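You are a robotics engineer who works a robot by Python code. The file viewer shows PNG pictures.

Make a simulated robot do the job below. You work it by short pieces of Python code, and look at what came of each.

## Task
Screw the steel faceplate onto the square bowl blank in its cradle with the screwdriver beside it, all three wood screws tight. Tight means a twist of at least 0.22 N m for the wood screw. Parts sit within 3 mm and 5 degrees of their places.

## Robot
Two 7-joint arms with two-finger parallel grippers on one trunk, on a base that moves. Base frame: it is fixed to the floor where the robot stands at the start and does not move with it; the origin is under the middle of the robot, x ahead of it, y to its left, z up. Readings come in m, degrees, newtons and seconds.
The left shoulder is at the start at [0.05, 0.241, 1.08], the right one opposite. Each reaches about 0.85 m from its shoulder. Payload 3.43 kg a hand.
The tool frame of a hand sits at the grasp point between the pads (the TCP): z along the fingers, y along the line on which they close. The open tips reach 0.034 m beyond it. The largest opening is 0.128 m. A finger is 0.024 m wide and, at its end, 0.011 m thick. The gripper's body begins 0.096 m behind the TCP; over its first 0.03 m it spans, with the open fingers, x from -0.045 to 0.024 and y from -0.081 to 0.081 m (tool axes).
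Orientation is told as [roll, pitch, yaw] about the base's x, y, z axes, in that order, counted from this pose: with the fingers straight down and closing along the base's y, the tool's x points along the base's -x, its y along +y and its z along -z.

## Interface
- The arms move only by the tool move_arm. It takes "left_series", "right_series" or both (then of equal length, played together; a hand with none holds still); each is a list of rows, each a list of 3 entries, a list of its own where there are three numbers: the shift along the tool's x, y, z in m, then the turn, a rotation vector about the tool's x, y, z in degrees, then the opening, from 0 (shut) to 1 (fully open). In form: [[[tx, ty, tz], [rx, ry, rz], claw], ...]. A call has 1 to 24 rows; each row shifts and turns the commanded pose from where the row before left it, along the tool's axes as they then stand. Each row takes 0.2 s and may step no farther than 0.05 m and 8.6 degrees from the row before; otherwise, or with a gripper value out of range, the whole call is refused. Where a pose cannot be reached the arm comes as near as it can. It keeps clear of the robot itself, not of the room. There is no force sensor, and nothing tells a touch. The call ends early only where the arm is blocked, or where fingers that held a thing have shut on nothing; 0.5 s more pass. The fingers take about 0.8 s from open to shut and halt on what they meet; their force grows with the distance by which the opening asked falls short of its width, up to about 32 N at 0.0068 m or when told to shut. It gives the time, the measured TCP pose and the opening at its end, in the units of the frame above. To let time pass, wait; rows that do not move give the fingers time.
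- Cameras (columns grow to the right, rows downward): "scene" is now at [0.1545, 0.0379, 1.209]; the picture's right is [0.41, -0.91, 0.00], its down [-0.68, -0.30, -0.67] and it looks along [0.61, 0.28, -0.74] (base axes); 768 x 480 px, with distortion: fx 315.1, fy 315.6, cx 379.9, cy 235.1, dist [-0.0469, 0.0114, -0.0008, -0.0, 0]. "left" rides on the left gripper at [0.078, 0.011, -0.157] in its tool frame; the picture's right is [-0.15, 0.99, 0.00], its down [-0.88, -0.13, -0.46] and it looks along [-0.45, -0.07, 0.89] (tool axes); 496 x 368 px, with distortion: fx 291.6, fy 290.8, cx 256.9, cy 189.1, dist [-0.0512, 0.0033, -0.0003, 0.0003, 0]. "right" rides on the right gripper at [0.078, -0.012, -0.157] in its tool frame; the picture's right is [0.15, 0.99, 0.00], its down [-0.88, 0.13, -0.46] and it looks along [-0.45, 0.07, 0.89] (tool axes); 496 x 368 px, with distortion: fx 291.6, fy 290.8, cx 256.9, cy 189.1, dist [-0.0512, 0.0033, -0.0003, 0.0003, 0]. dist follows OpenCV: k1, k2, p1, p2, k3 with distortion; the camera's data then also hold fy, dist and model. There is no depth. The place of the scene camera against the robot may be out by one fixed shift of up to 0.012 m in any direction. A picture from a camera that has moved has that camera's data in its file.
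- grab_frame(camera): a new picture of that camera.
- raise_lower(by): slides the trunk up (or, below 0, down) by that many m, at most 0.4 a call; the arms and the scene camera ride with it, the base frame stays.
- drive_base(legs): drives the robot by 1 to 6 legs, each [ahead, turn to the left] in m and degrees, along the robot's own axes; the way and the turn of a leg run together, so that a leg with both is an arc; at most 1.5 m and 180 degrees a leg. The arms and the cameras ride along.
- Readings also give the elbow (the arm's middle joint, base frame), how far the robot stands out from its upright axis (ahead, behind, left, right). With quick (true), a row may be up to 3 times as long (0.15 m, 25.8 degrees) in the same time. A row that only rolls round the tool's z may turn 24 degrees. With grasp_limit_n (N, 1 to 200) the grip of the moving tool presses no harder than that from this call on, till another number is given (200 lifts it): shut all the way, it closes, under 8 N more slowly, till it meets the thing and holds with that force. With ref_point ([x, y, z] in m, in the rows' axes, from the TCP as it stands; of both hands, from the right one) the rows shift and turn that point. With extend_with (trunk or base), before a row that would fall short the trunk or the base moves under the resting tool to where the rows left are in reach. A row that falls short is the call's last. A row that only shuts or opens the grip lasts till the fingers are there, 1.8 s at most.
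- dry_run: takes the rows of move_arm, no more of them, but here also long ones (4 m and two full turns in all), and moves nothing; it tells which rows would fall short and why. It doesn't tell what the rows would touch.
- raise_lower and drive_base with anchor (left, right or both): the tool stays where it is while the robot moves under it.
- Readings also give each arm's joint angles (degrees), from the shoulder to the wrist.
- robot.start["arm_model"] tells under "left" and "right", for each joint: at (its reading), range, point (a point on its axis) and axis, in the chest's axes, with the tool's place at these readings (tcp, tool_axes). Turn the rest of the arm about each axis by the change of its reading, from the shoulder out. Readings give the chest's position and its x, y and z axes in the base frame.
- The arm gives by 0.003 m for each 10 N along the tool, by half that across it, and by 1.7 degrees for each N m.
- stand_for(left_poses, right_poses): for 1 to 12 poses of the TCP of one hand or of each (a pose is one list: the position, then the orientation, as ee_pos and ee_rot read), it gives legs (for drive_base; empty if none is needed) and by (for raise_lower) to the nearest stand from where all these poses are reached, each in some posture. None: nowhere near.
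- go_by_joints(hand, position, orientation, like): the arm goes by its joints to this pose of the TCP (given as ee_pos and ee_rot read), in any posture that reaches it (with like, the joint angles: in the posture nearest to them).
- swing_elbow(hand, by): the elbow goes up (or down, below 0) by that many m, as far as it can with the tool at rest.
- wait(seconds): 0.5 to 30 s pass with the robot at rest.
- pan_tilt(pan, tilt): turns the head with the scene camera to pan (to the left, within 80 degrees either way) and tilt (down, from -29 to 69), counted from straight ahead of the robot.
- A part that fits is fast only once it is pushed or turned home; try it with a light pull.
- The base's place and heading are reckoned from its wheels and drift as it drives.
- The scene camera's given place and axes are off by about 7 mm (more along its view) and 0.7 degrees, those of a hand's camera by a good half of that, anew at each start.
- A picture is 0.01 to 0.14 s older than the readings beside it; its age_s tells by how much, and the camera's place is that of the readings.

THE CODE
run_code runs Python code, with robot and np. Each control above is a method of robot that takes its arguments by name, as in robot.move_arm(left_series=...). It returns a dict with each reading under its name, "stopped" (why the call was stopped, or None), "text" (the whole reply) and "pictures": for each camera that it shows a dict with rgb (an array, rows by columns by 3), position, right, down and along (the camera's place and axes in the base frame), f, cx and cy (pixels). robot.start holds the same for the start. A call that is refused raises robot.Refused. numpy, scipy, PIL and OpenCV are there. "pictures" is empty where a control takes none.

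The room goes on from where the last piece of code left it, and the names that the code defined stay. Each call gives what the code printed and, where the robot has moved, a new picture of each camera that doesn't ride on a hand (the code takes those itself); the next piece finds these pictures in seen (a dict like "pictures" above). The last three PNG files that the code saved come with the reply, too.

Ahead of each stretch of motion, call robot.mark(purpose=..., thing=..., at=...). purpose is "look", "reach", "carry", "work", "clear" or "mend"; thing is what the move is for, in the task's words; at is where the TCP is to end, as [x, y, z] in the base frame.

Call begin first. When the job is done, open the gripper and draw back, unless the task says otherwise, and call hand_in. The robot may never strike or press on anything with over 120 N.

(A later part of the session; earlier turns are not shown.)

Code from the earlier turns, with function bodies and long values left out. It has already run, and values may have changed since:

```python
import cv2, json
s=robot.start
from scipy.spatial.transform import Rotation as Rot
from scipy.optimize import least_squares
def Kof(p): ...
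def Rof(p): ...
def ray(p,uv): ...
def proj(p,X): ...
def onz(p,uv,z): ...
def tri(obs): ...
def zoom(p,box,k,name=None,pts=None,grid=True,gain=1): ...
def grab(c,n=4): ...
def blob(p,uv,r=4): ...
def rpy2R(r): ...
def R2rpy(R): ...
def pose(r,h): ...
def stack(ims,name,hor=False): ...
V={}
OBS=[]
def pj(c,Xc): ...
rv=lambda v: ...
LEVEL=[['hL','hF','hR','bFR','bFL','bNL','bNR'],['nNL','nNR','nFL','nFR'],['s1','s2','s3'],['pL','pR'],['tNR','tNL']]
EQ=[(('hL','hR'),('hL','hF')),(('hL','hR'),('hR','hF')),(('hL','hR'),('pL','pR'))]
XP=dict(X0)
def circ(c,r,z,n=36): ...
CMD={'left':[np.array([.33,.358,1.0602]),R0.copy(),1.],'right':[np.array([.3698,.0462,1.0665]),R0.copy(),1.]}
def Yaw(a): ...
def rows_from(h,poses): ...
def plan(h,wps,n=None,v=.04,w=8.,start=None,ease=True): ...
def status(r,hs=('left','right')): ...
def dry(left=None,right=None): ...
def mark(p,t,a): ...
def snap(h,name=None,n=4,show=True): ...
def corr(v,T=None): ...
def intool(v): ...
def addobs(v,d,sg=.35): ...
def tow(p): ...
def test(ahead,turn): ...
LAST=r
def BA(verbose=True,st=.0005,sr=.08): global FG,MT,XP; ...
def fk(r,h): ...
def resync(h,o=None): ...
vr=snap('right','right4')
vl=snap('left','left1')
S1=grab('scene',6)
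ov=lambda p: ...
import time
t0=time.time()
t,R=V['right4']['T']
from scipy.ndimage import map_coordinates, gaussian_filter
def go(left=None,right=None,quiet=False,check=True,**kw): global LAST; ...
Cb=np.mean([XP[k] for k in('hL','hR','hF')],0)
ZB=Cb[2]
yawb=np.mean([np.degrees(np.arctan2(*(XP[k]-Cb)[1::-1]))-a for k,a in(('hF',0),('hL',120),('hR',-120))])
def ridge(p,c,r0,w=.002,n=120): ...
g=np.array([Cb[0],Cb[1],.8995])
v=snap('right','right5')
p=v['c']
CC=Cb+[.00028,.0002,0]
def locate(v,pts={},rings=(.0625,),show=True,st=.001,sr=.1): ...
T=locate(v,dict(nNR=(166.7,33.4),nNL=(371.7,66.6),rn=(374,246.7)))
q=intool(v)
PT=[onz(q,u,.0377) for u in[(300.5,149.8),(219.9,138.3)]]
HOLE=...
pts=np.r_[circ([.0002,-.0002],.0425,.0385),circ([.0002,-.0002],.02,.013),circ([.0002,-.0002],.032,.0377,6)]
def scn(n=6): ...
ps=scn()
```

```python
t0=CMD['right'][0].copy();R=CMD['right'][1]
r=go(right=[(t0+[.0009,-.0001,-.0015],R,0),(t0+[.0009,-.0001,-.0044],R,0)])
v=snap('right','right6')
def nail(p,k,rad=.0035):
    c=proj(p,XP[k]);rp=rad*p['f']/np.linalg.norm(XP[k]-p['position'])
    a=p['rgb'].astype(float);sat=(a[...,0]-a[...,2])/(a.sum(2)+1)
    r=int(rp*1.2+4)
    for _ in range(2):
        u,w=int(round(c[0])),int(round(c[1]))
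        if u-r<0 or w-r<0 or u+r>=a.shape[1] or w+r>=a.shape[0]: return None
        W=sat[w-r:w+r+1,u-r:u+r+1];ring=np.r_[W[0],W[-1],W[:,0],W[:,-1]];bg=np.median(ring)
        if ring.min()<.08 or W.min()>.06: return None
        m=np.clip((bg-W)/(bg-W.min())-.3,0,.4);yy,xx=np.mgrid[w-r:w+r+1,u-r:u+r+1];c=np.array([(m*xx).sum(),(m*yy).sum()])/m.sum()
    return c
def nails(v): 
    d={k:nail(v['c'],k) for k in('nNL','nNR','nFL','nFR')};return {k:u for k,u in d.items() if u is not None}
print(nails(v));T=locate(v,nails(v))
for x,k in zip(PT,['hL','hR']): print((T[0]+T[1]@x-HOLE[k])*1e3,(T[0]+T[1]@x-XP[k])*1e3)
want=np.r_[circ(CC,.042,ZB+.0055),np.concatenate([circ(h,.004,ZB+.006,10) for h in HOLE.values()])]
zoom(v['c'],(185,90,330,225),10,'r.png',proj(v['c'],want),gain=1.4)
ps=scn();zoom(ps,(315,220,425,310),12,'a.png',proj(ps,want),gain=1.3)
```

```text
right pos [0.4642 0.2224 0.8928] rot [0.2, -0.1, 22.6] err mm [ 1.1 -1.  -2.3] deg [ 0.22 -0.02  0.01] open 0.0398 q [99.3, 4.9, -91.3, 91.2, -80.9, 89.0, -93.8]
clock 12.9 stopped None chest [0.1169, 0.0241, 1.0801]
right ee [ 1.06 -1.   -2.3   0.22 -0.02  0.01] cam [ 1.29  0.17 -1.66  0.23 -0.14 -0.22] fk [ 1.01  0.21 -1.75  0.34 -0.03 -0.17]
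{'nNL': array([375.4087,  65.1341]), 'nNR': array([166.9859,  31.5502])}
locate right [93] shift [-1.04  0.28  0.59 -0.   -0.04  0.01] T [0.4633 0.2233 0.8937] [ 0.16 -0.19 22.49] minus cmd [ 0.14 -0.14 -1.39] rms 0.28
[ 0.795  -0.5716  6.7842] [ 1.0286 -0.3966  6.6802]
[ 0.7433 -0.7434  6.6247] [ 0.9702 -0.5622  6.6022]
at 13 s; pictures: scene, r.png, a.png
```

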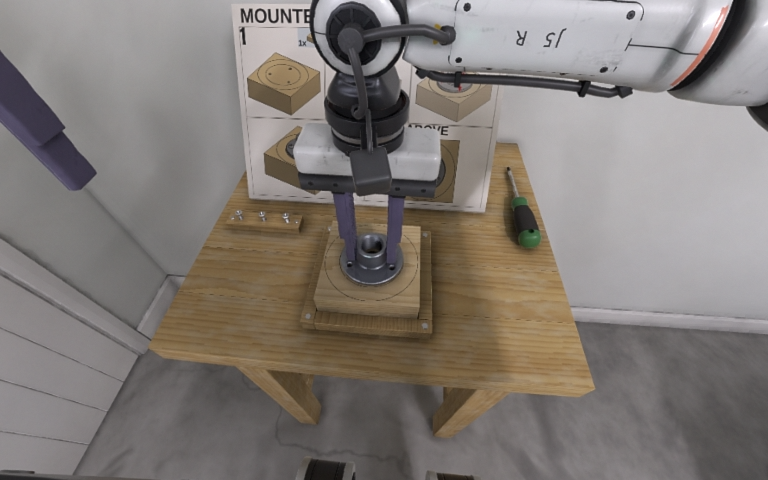

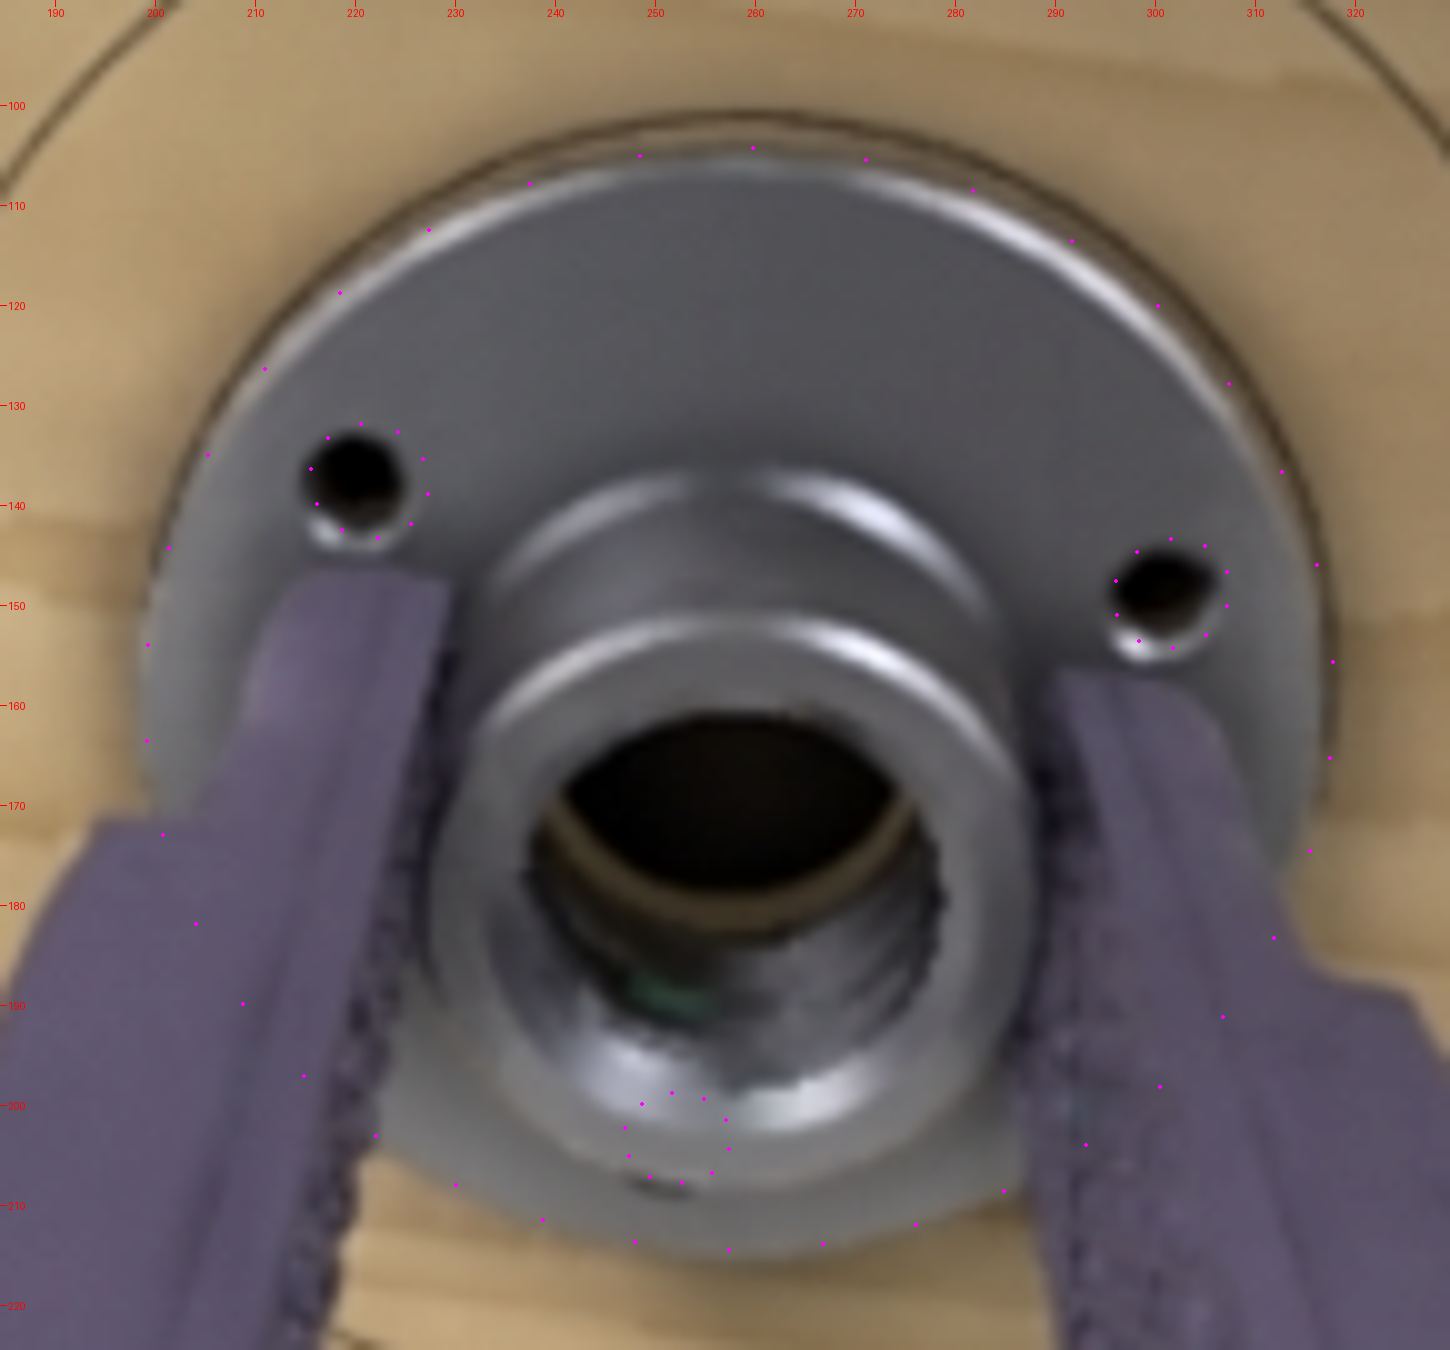

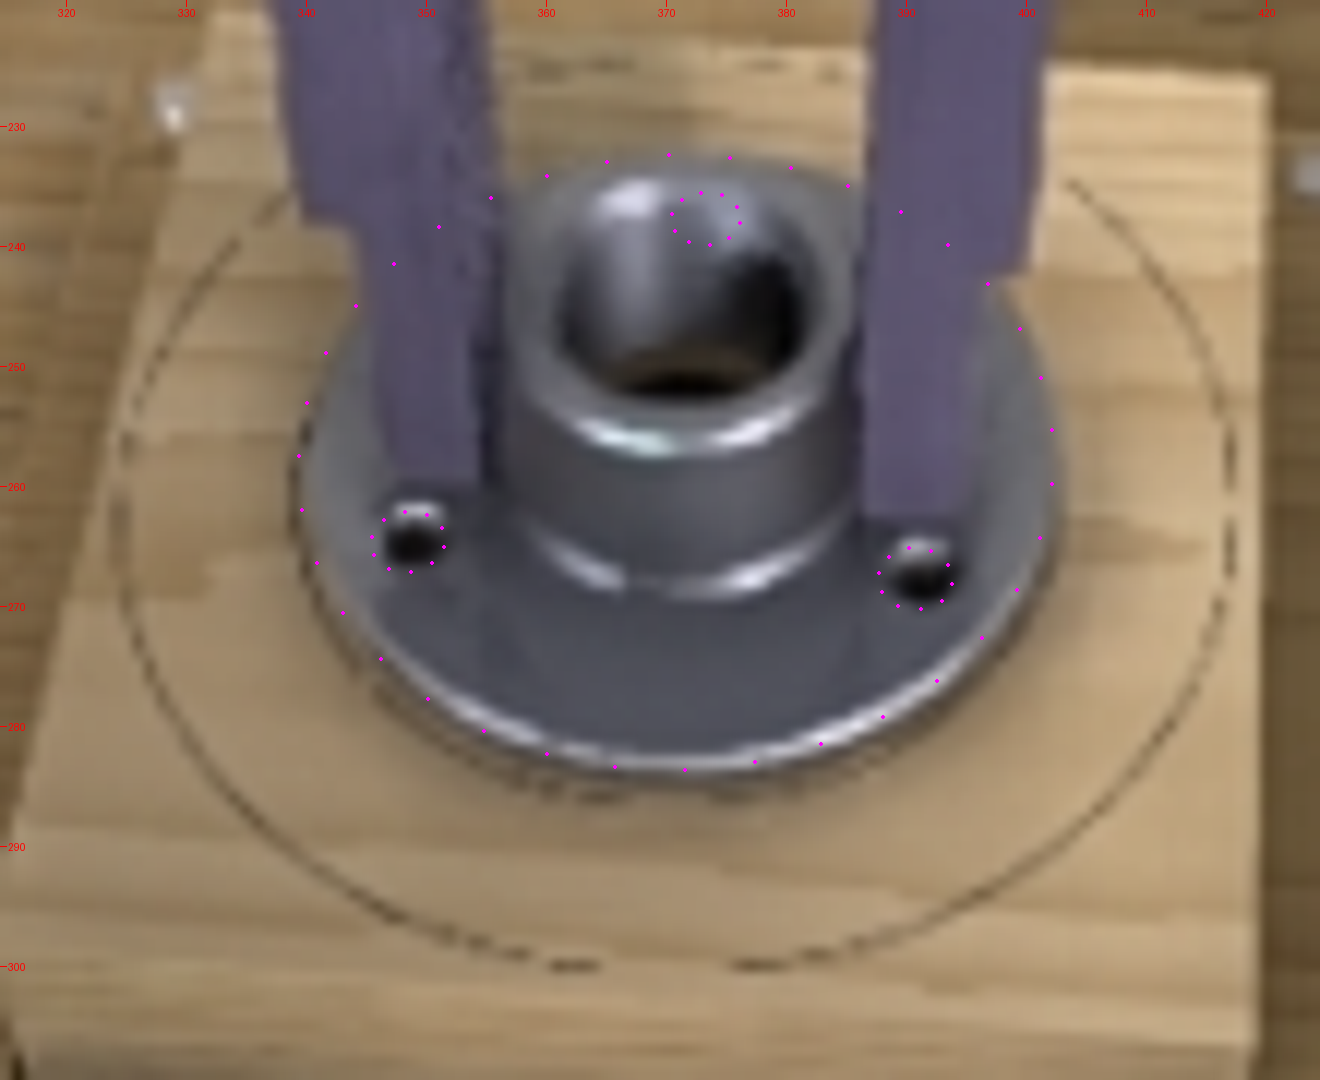

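```python
t0=CMD['right'][0].copy()
r=go(right=[(t0+[-.0008,.0007,.0002],R,0)])
def chk():
    global v,T
    v=snap('right');T=locate(v,nails(v))
    for x,k in zip(PT,['hL','hR']): print((T[0]+T[1]@x-HOLE[k])*1e3,(T[0]+T[1]@x-XP[k])*1e3)
    ps=scn()
    stack([zoom(v['c'],(185,90,330,225),7,None,proj(v['c'],want),gain=1.4),zoom(ps,(325,220,415,300),10,None,proj(ps,want),gain=1.3)],'a.png',True)
chk()
```

```text
right pos [0.4621 0.2241 0.8955] rot [0.2, -0.1, 22.6] err mm [-0.2 -0.   0.2] deg [ 0.22 -0.02  0.01] open 0.0398 q [99.4, 4.7, -91.3, 91.2, -80.8, 89.1, -93.6]
clock 13.3 stopped None chest [0.1169, 0.0241, 1.0801]
right ee [-0.24 -0.    0.2   0.22 -0.02  0.01] cam [-0.37  0.17 -1.98  0.19 -0.16 -0.2 ] fk [ 0.52 -0.29 -1.52  0.22 -0.08 -0.17]
locate right [91] shift [-0.2  -0.22 -0.08  0.   -0.03 -0.02] T [0.4618 0.224  0.8943] [ 0.15 -0.19 22.48] minus cmd [-0.5  -0.14 -0.97] rms 0.24
[-0.6424  0.1252  7.4082] [-0.4087  0.3002  7.3042]
[-0.7084 -0.0526  7.2635] [-0.4816  0.1286  7.241 ]
at 13 s; pictures: scene, a.png
```

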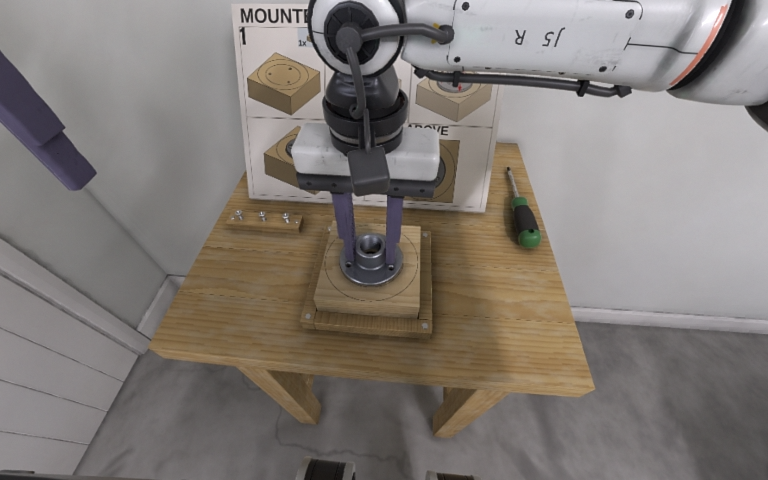

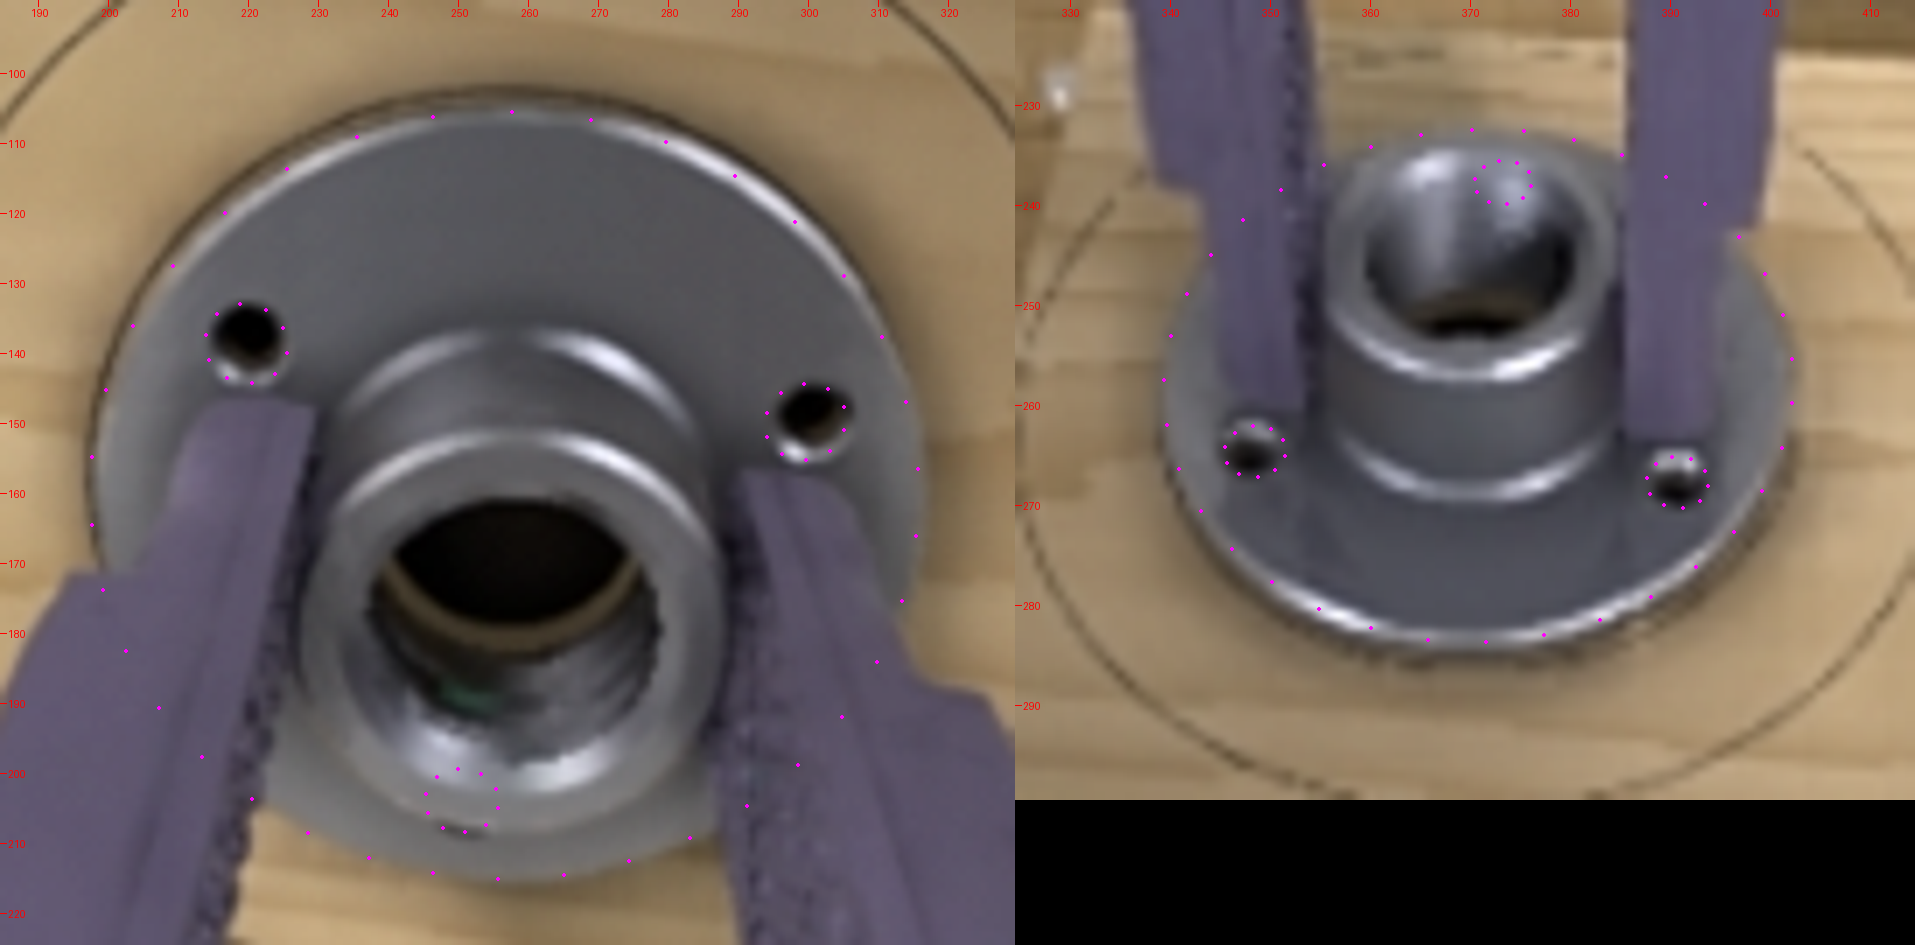

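```python
t0=CMD['right'][0].copy()
r=go(right=[(t0+[.0002,0.0001,-.001],R,0),(t0+[.0002,0.0001,-.002],R,0)])
chk()
```

```text
right pos [0.4627 0.2249 0.8931] rot [0.1, 0.0, 22.6] err mm [ 0.2  0.7 -0.2] deg [0.09 0.04 0.01] open 0.0398 q [99.2, 4.4, -91.4, 90.7, -80.8, 89.2, -93.9]
clock 14.0 stopped None chest [0.1169, 0.024, 1.0802]
right ee [ 0.16  0.7  -0.2   0.09  0.04  0.01] cam [ 0.7   1.51  0.44  0.02 -0.03 -0.1 ] fk [ 0.5   0.43 -0.96 -0.    0.04 -0.09]
locate right [92] shift [-0.69 -0.28 -0.04 -0.01 -0.02  0.  ] T [0.4623 0.225  0.8934] [ 0.03 -0.03 22.55] minus cmd [-0.26  0.82  0.09] rms 0.23
[-0.2893  1.0521  6.4483] [-0.0557  1.2271  6.3443]
[-0.2931  0.8999  6.4153] [-0.0663  1.081   6.3927]
at 14 s; pictures: scene, a.png
```

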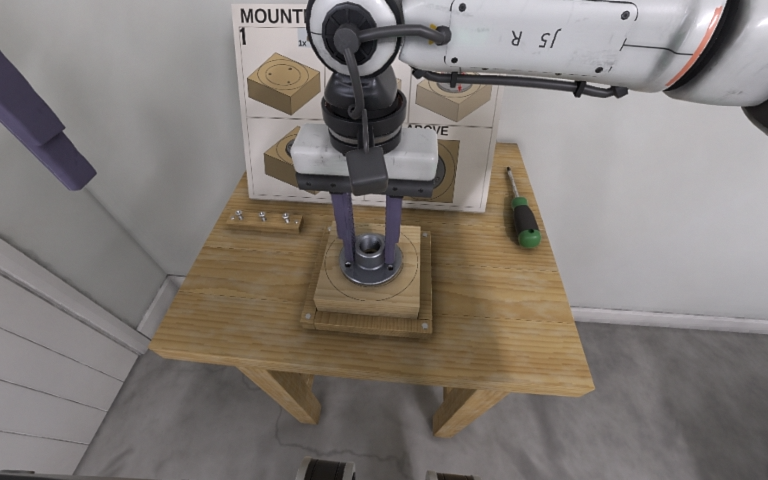

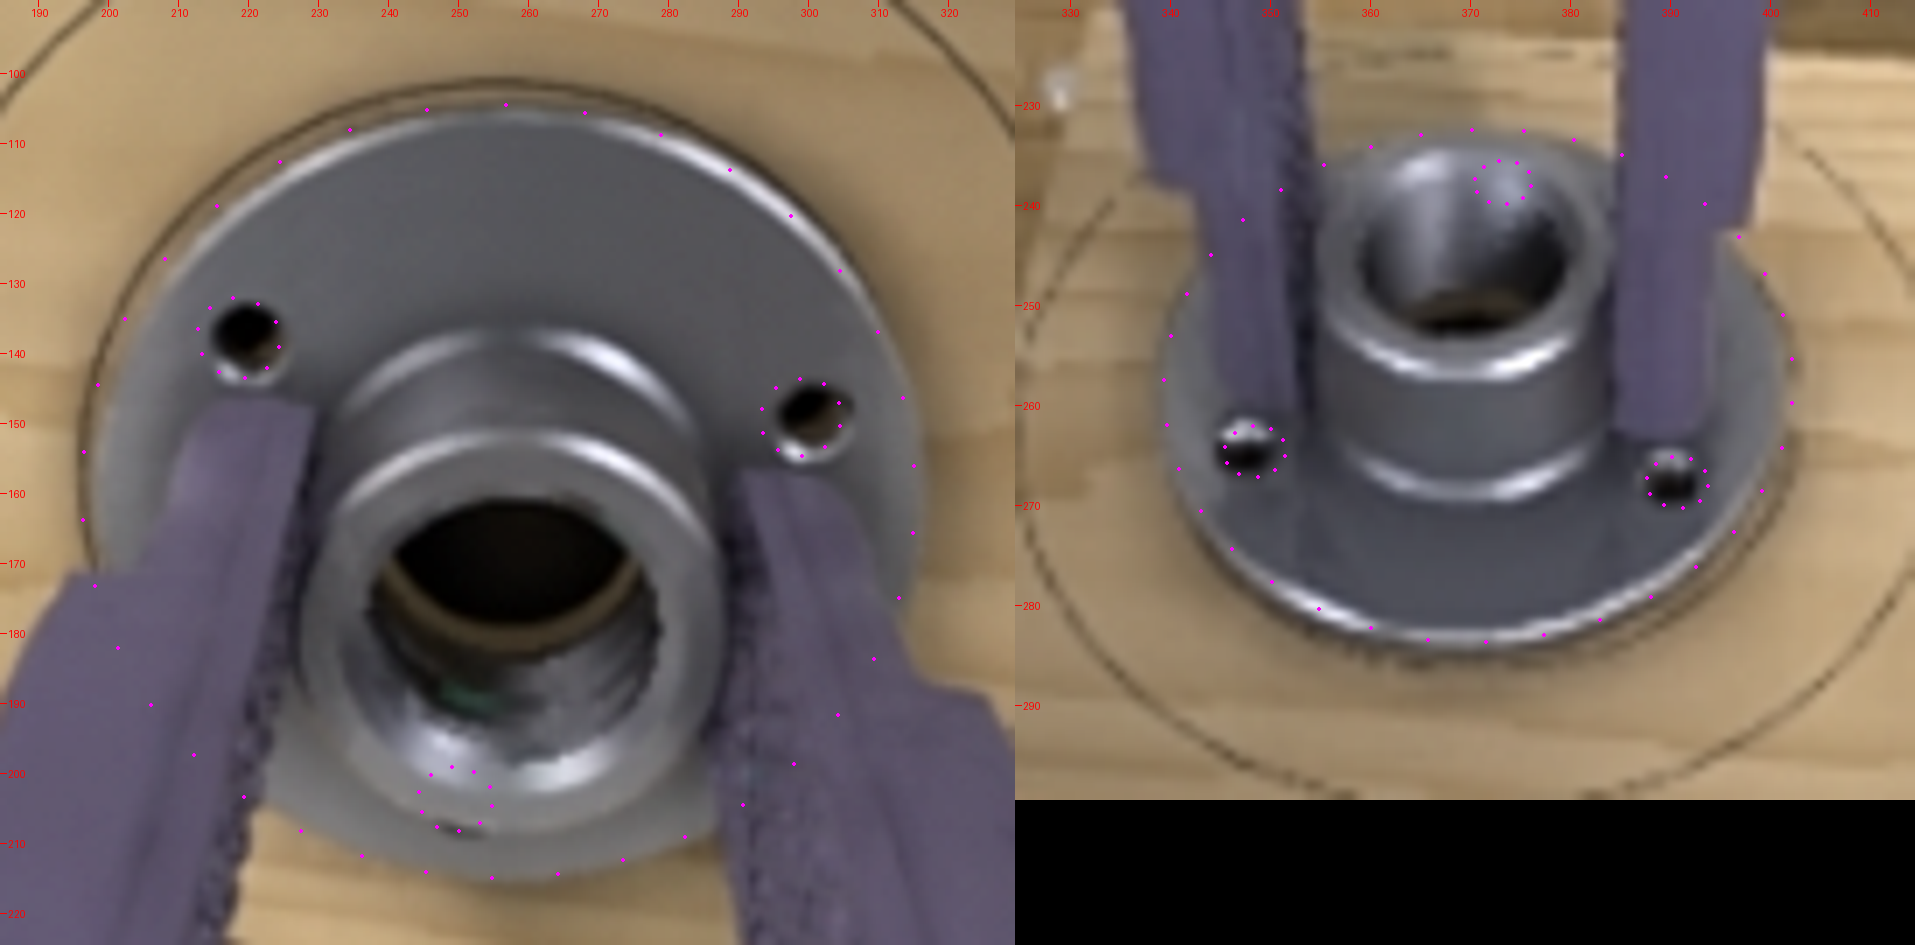

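```python
t0=CMD['right'][0].copy()
r=go(right=[(t0+[.0003,-0.0008,0],R,0)])
chk()
```

```text
right pos [0.4627 0.2246 0.8932] rot [0.2, 0.0, 22.6] err mm [-0.1  1.2 -0.1] deg [0.18 0.08 0.01] open 0.0398 q [99.2, 4.6, -91.3, 90.9, -80.8, 89.1, -93.9]
clock 14.5 stopped None chest [0.1168, 0.0242, 1.0802]
right ee [-0.14  1.2  -0.1   0.18  0.08  0.01] cam [ 0.43  2.02  0.51  0.11 -0.03 -0.14] fk [ 0.11  1.2  -0.38  0.17  0.1  -0.06]
locate right [91] shift [-0.71 -0.25 -0.08 -0.01 -0.03  0.01] T [0.4623 0.2248 0.8934] [ 0.12 -0.06 22.53] minus cmd [-0.57  1.35  0.12] rms 0.24
[-0.2921  0.8507  6.518 ] [-0.0585  1.0257  6.414 ]
[-0.3121  0.6919  6.398 ] [-0.0853  0.8731  6.3754]
at 14 s; pictures: scene, a.png
```

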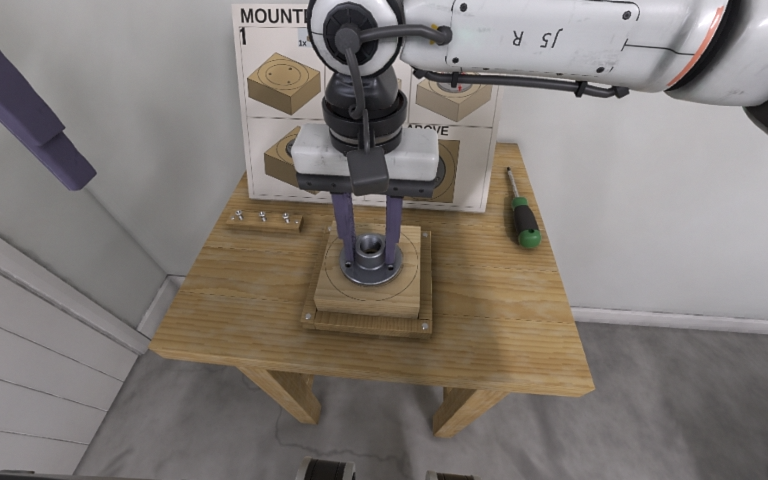

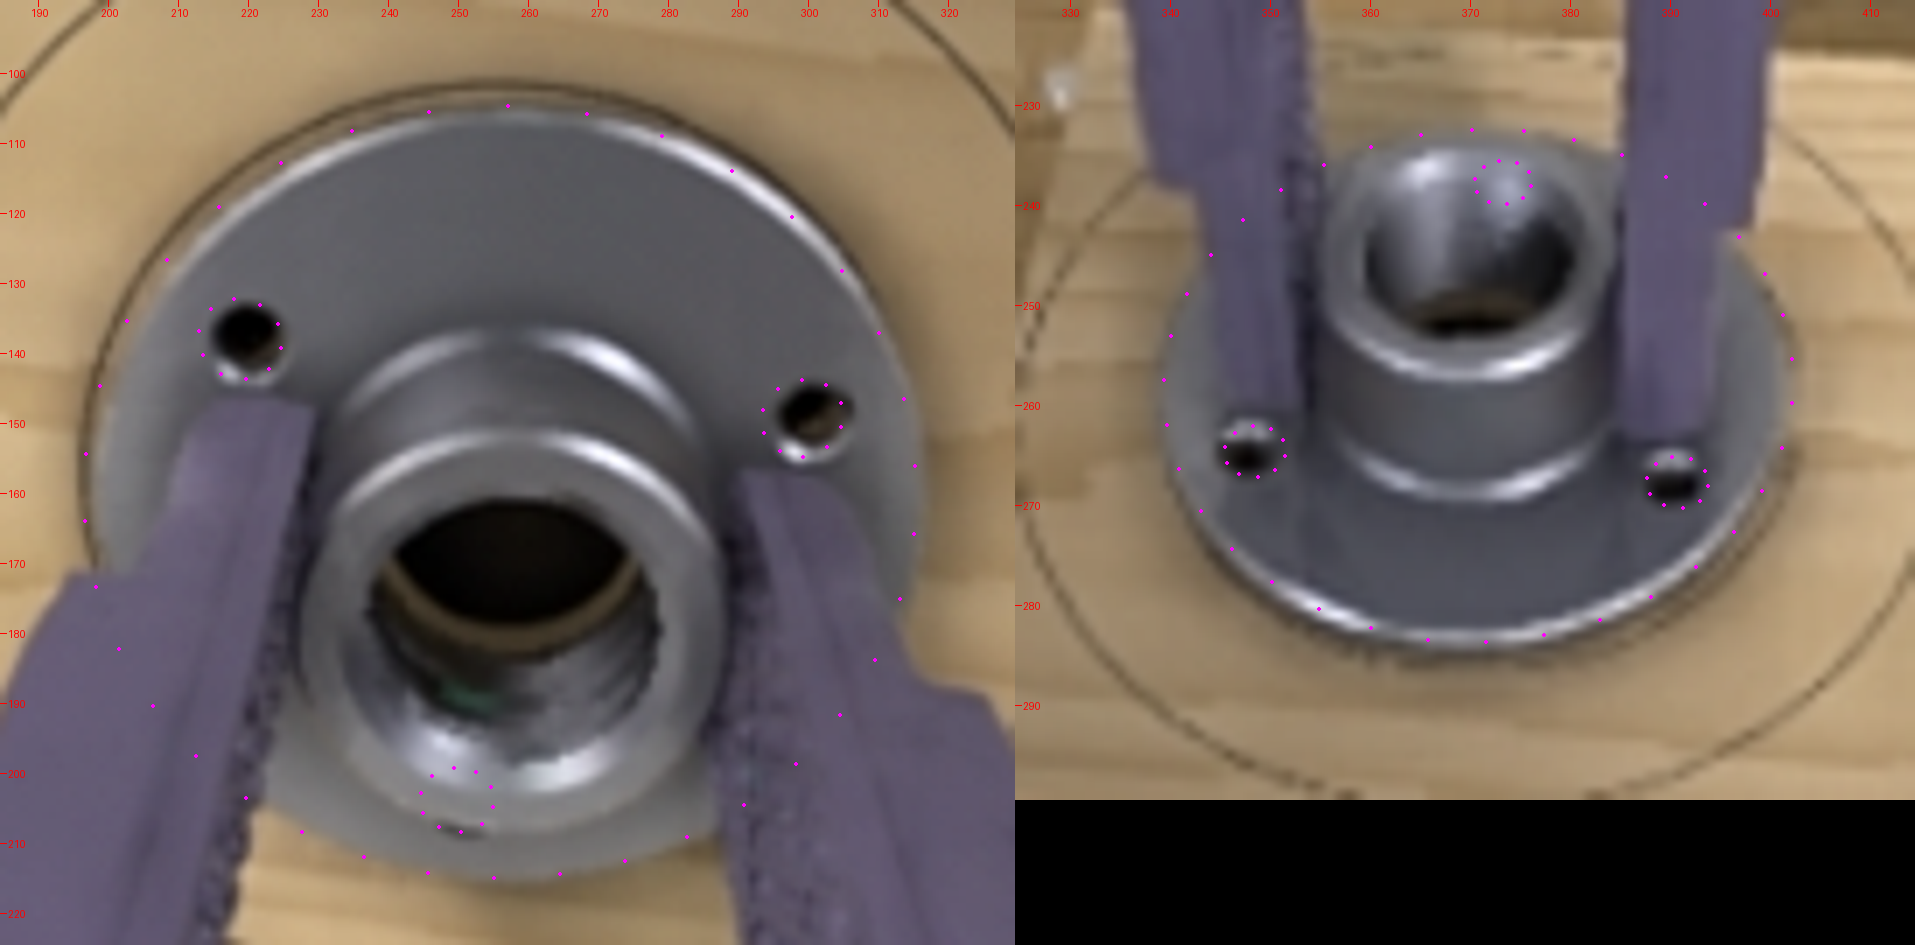

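```python
t0=CMD['right'][0].copy()
r=go(right=[(t0+[.0001,-0.0008,0],R,0)])
chk()
```

```text
right pos [0.4621 0.2239 0.8927] rot [0.1, 0.0, 22.4] err mm [-0.8  1.3 -0.6] deg [ 0.09  0.04 -0.19] open 0.0398 q [99.2, 4.7, -91.3, 91.0, -80.8, 89.1, -93.8]
clock 14.9 stopped None chest [0.1167, 0.0241, 1.0801]
right ee [-0.84  1.3  -0.6   0.09  0.04 -0.19] cam [-0.42  1.89  0.13  0.05  0.   -0.19] fk [ 0.12  1.38 -0.48  0.18  0.1  -0.17]
locate right [94] shift [ 0.19 -0.18  0.3  -0.01 -0.04  0.03] T [0.4625 0.224  0.8934] [ 0.05 -0.04 22.43] minus cmd [-0.44  1.42  0.06] rms 0.34
[-0.0279  0.1065  6.4287] [0.2057 0.2815 6.3248]
[-0.1328 -0.0875  6.3827] [0.0941 0.0937 6.3601]
at 15 s; pictures: scene, a.png
```

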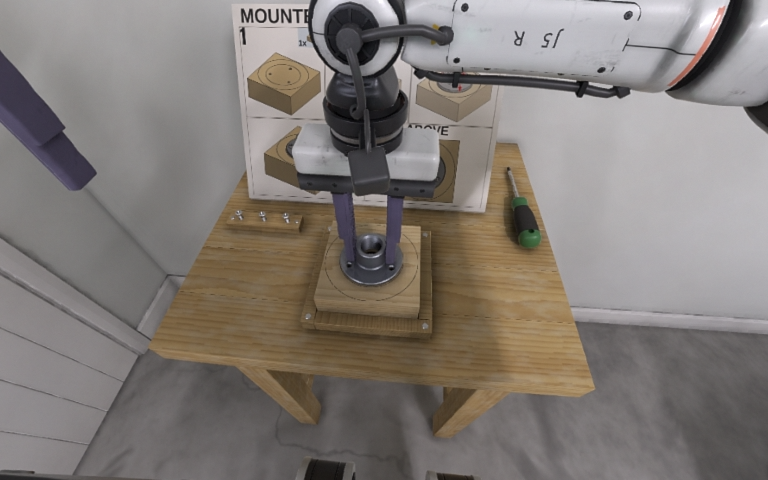

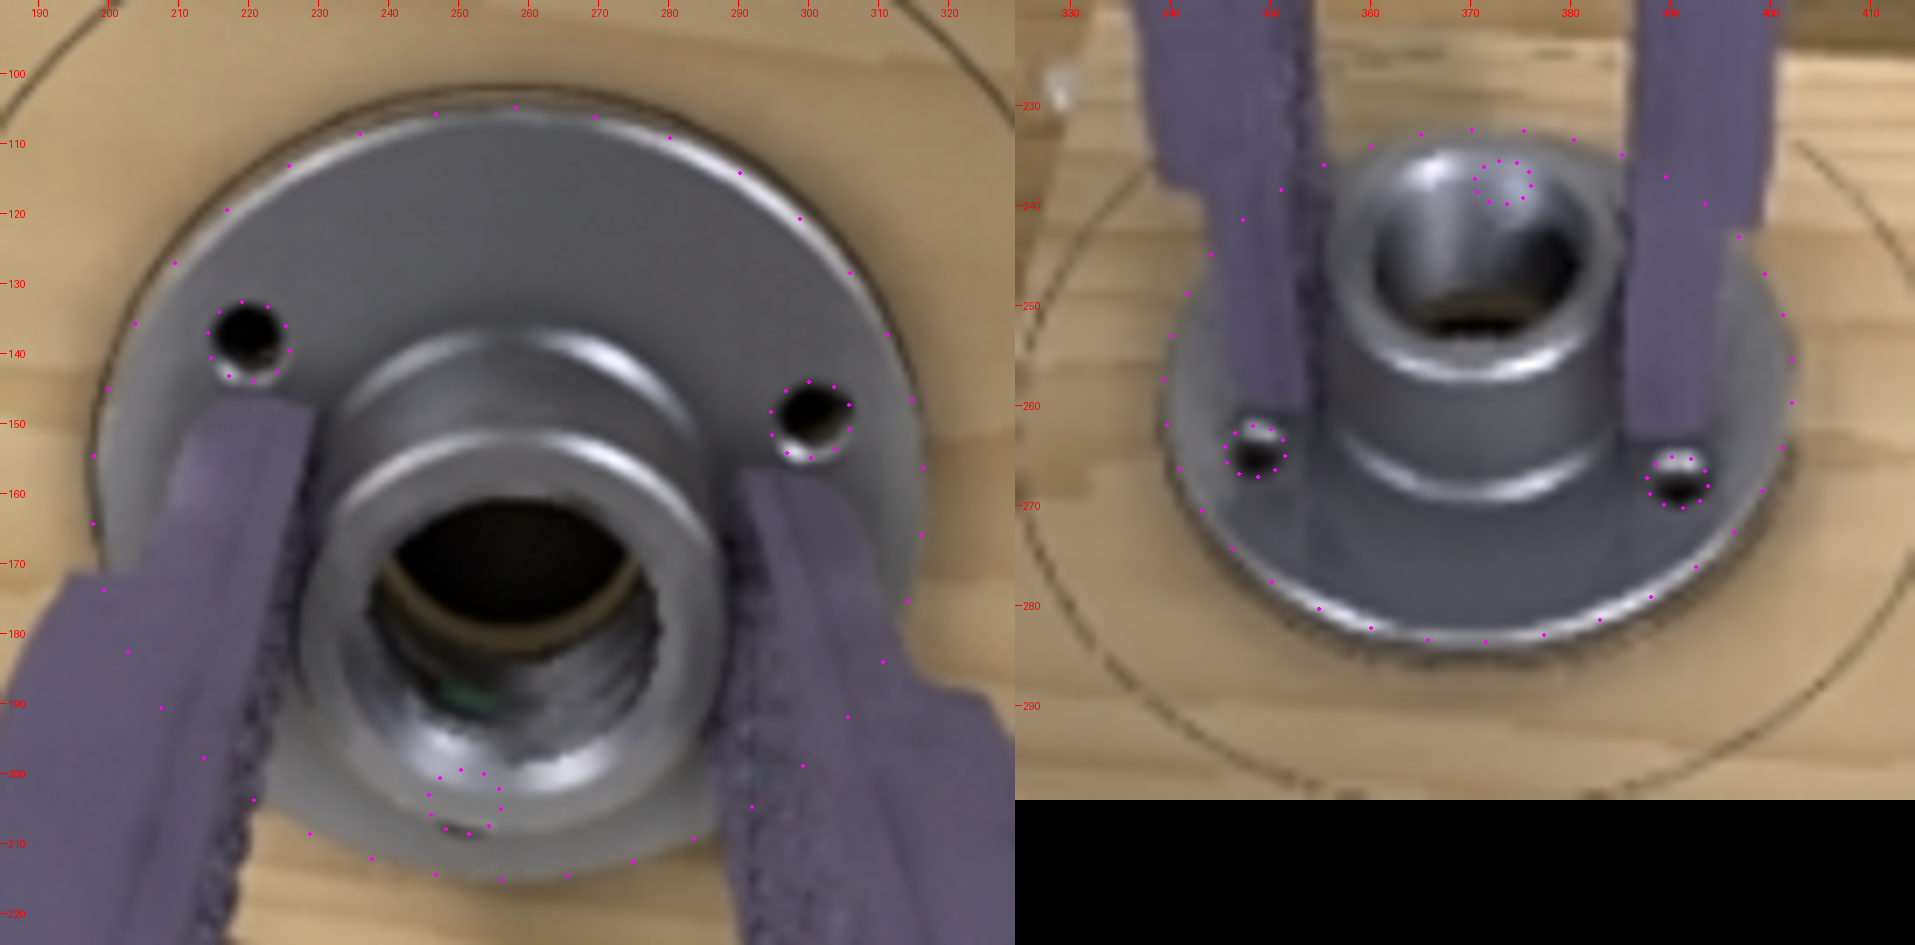

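```python
B=rv([0,0,yawb])
def bw(u,w,z): return B@np.array([u,w,z])
def BY(a): return Yaw(yawb+a)
t0=CMD['right'][0].copy()+[-.0002,.0007,0]
mark('clear','steel faceplate',t0+[0,0,.05])
r=go(right=[(t0,R,.45),(t0,R,.45),(t0,R,.45),(t0+[0,0,.015],R,.45),(t0+[0,0,.045],R,.45)],quiet=True)
Rg=BY(30);gs=XP['s1']-Rg@np.array([-.005,0,.029])
mark('reach','wood screw',gs)
pl=plan('left',[(gs+[-.015,.005,.07],Rg,.25),(gs+[0,0,.02],Rg,.22)],n=9)
pr=plan('right',[(bw(.55,-.07,.955),BY(0),.45),(bw(.66,-.21,.93),BY(0),.5)],n=9)
r=go(left=pl,right=pr)
vl=snap('left','left2');vr=snap('right','right7');ps=scn()
zoom(vl['c'],(0,0,496,300),3,'l.png',ov(vl['c']));zoom(vr['c'],(0,0,496,300),3,'r.png',ov(vr['c']));zoom(ps,(325,220,415,300),10,'a.png',proj(ps,want),gain=1.3)
```

```text
left pos [0.4867 0.3918 0.8756] rot [0.0, 0.2, 52.6] err mm [ 2.1 -1.  -0.1] deg [-0.16  0.12  0.01] open 0.0283 q [-57.6, 146.7, 49.8, 96.2, 116.4, -68.6, 78.2]
right pos [0.6918 0.0582 0.9294] rot [0.3, 0.1, 22.5] err mm [ 1.8 -1.4 -0.6] deg [ 0.24  0.21 -0.09] open 0.0634 q [99.9, 31.2, -90.6, 75.8, -82.6, 96.5, -135.1]
clock 19.1 stopped None chest [0.1166, 0.0231, 1.0807]
left ee [ 2.1  -0.97 -0.08 -0.16  0.12  0.01] cam [ 0.94 -0.63  1.59 -0.21  0.11 -0.12] fk [ 2.19 -0.24 -0.27 -0.11  0.18 -0.08]
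right ee [ 1.77 -1.42 -0.6   0.24  0.21 -0.09] cam [ 2.07  0.87 -1.34  0.09  0.18 -0.13] fk [ 2.19 -1.26 -1.94  0.07  0.27 -0.02]
at 19 s; pictures: scene, l.png, r.png, a.png
```

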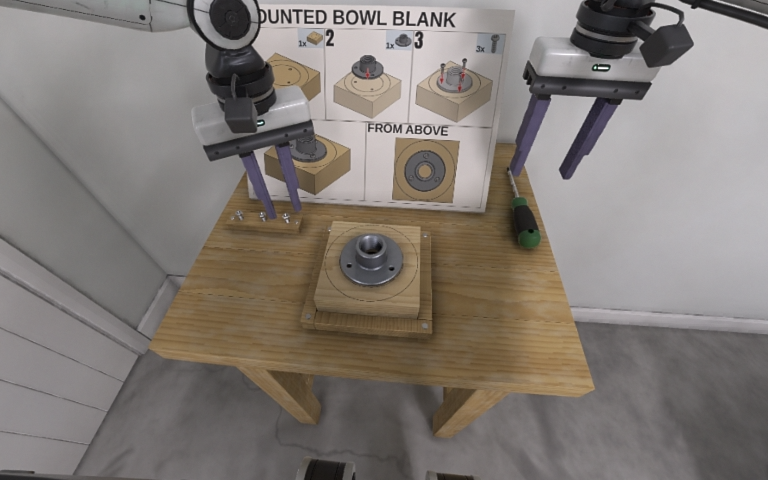

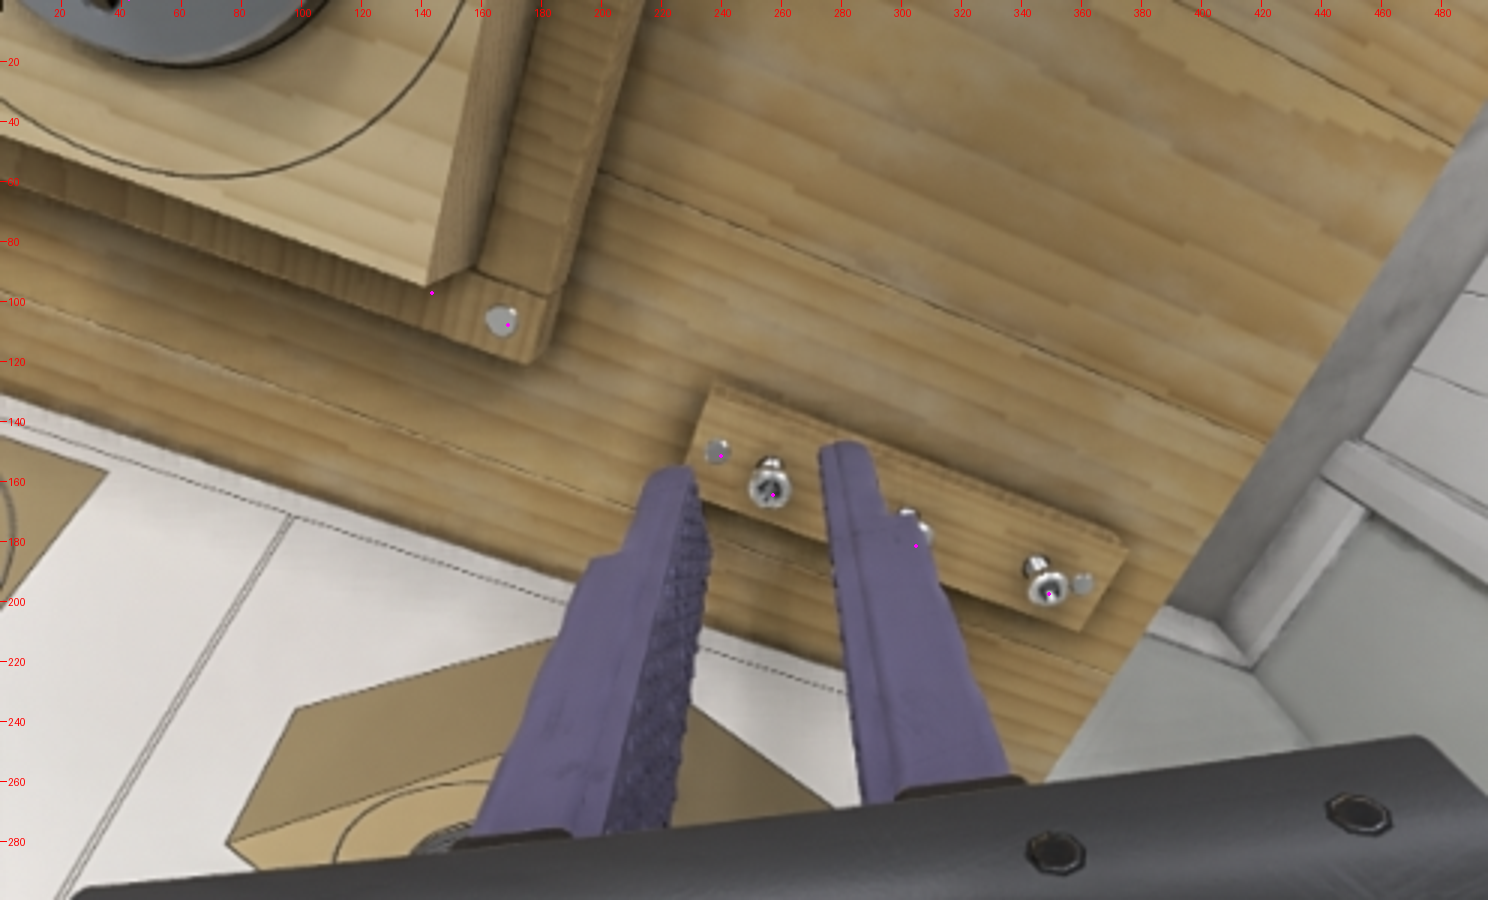

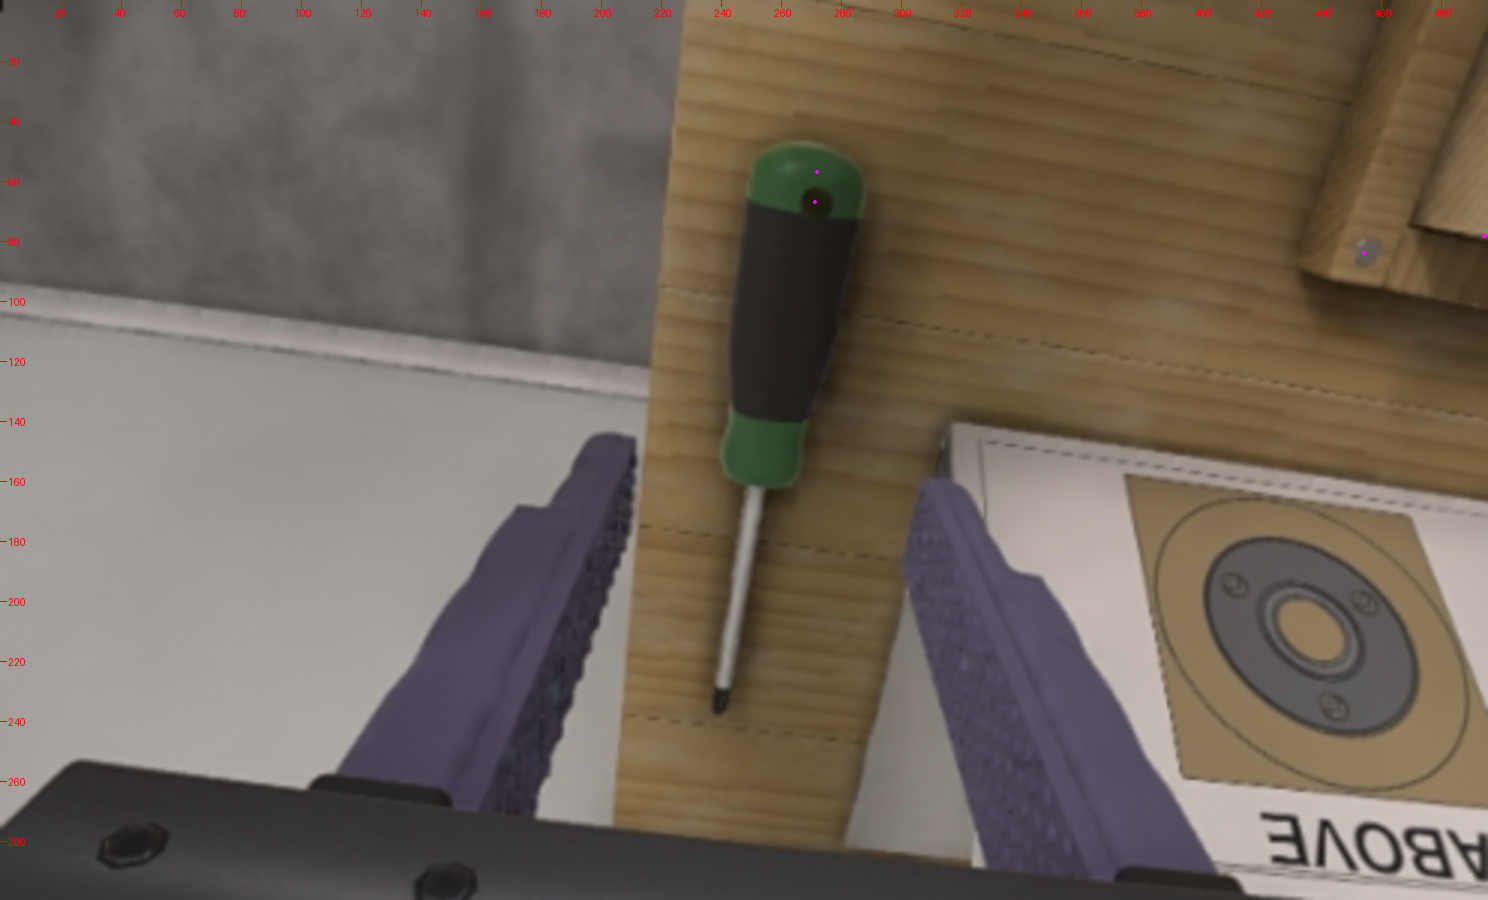

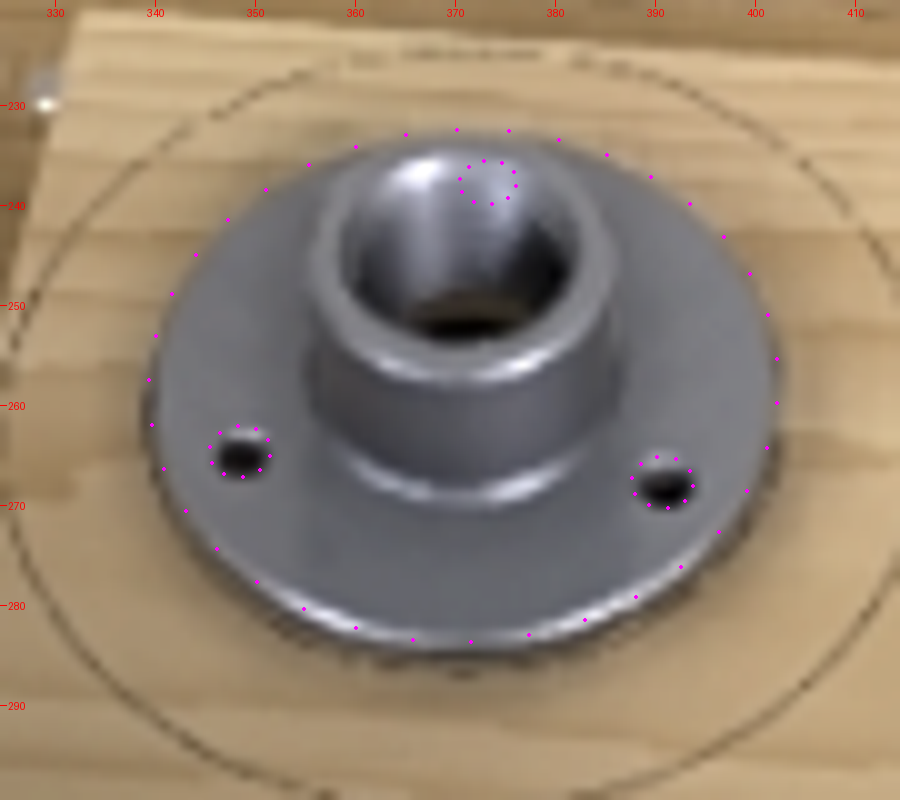

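```python
print(LAST['text'])
for k,a in(('hR',60),('hF',0),('hL',-60)):
    dry(left=plan('left',[(CMD['left'][0]+[0,0,.06],None,None),(HOLE[k]+[0,0,.09],BY(a),None),(HOLE[k]+[0,0,.045],BY(a),None)]))
def FKq(h,q,allp=False):
    m=s['arm_model'][h];q=np.array(q)-m['at'];R=np.eye(3);t=np.zeros(3);ps=[]
    for a,p,d in zip(m['axis'],m['point'],q):
        a=np.array(a)/np.linalg.norm(a);Q=rv(a*d);p=np.array(p);ps.append(t+R@p);t=t+R@(p-Q@p);R=R@Q
    Q=np.array(LAST['chest axes']).T;c=np.array(LAST['chest position'])
    o=(Q@(t+R@np.array(m['tcp']))+c,Q@R@np.array(m['tool_axes']).T)
    return o+(np.array(ps)@Q.T+c,) if allp else o
def IK(h,p,R,q0,wq=1e-3):
    lo,hi=np.array(s['arm_model'][h]['range']).T;q0=np.clip(q0,lo+.1,hi-.1)
    def f(q):
        t,Q=FKq(h,q);return np.r_[(t-p)*1e3,Rot.from_matrix(Q@R.T).as_rotvec(degrees=True)*3,(q-q0)*wq*10]
    so=least_squares(f,q0,bounds=(lo,hi));return so.x.round(1),np.abs(so.fun[:6]).max().round(2)
for q0 in([99,5,-91,91,99,-89,87],[99,5,-91,91,-81,89,-87],LAST['left_joint angles']):
    print(IK('left',HOLE['hR']+[0,0,.09],BY(0),q0))
zoom(vl['c'],(220,130,380,215),11,'l.png',ov(vl['c']));zoom(vr['c'],(215,40,300,245),7,'r.png',gain=1.5)
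```

```text
clock: 19.1
left_ee_pos: [0.4867, 0.3918, 0.8756]
left_ee_rot: [0.0, 0.2, 52.6]
left_opening: 0.0283
left_joint angles: [-57.6, 146.7, 49.8, 96.2, 116.4, -68.6, 78.2]
left_elbow: [0.2253, 0.5015, 1.2111]
right_ee_pos: [0.6918, 0.0582, 0.9294]
right_ee_rot: [0.3, 0.1, 22.5]
right_opening: 0.0634
right_joint angles: [99.9, 31.2, -90.6, 75.8, -82.6, 96.5, -135.1]
right_elbow: [0.5588, -0.2085, 1.1296]
left joints allow a turn about the tool's z of: [250.0, -90.0]
right joints allow a turn about the tool's z of: [310.0, -30.0]
trunk travel left (down, up): [-0.252, 0.149]
robot x, y, heading: [0.1152, 0.0241, 22.3]
stands out: [0.594, 0.28, 0.473, 0.448]
chest position: [0.1166, 0.0231, 1.0807]
chest axes: [[0.924, 0.3823, 0.0001], [-0.3823, 0.924, 0.0001], [0.0, -0.0001, 1.0]]
head pan, tilt: [5.1, 50.1]
left hand would fall short: row 6, 7, 8, 9, 11 (row 6: joint 1, 2 at its end (1 is at the shoulder); short by 0.035 m and 3.0 degrees; another posture of the arm reaches the last pose; with extend_with the robot looks for a place from which the rows are in reach)
left hand would fall short: row 5, 6, 7 (row 5: joint 1, 2 at its end (1 is at the shoulder); short by 0.032 m and 4.0 degrees; another posture of the arm reaches the last pose; with extend_with the robot looks for a place from which the rows are in reach)
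left hand would fall short: row 10, 11, 12, 14 (row 10: joint 1, 2 at its end (1 is at the shoulder); short by 0.01 m and 4.0 degrees; another posture of the arm reaches the last pose; with extend_with the robot looks for a place from which the rows are in reach)
(array([103.3,  18.9, -87.1, 104.4, 104. , -93.7,  86.4]), np.float64(0.0))
(array([102.9,  18.9, -86.7, 104.4, -76.2,  94.1, -93.5]), np.float64(0.0))
(array([-66. , 147. ,  81.4, 116.4, 109.3, -73.4,  81.3]), np.float64(29.73))
at 19 s; pictures: scene, l.png, r.png
```

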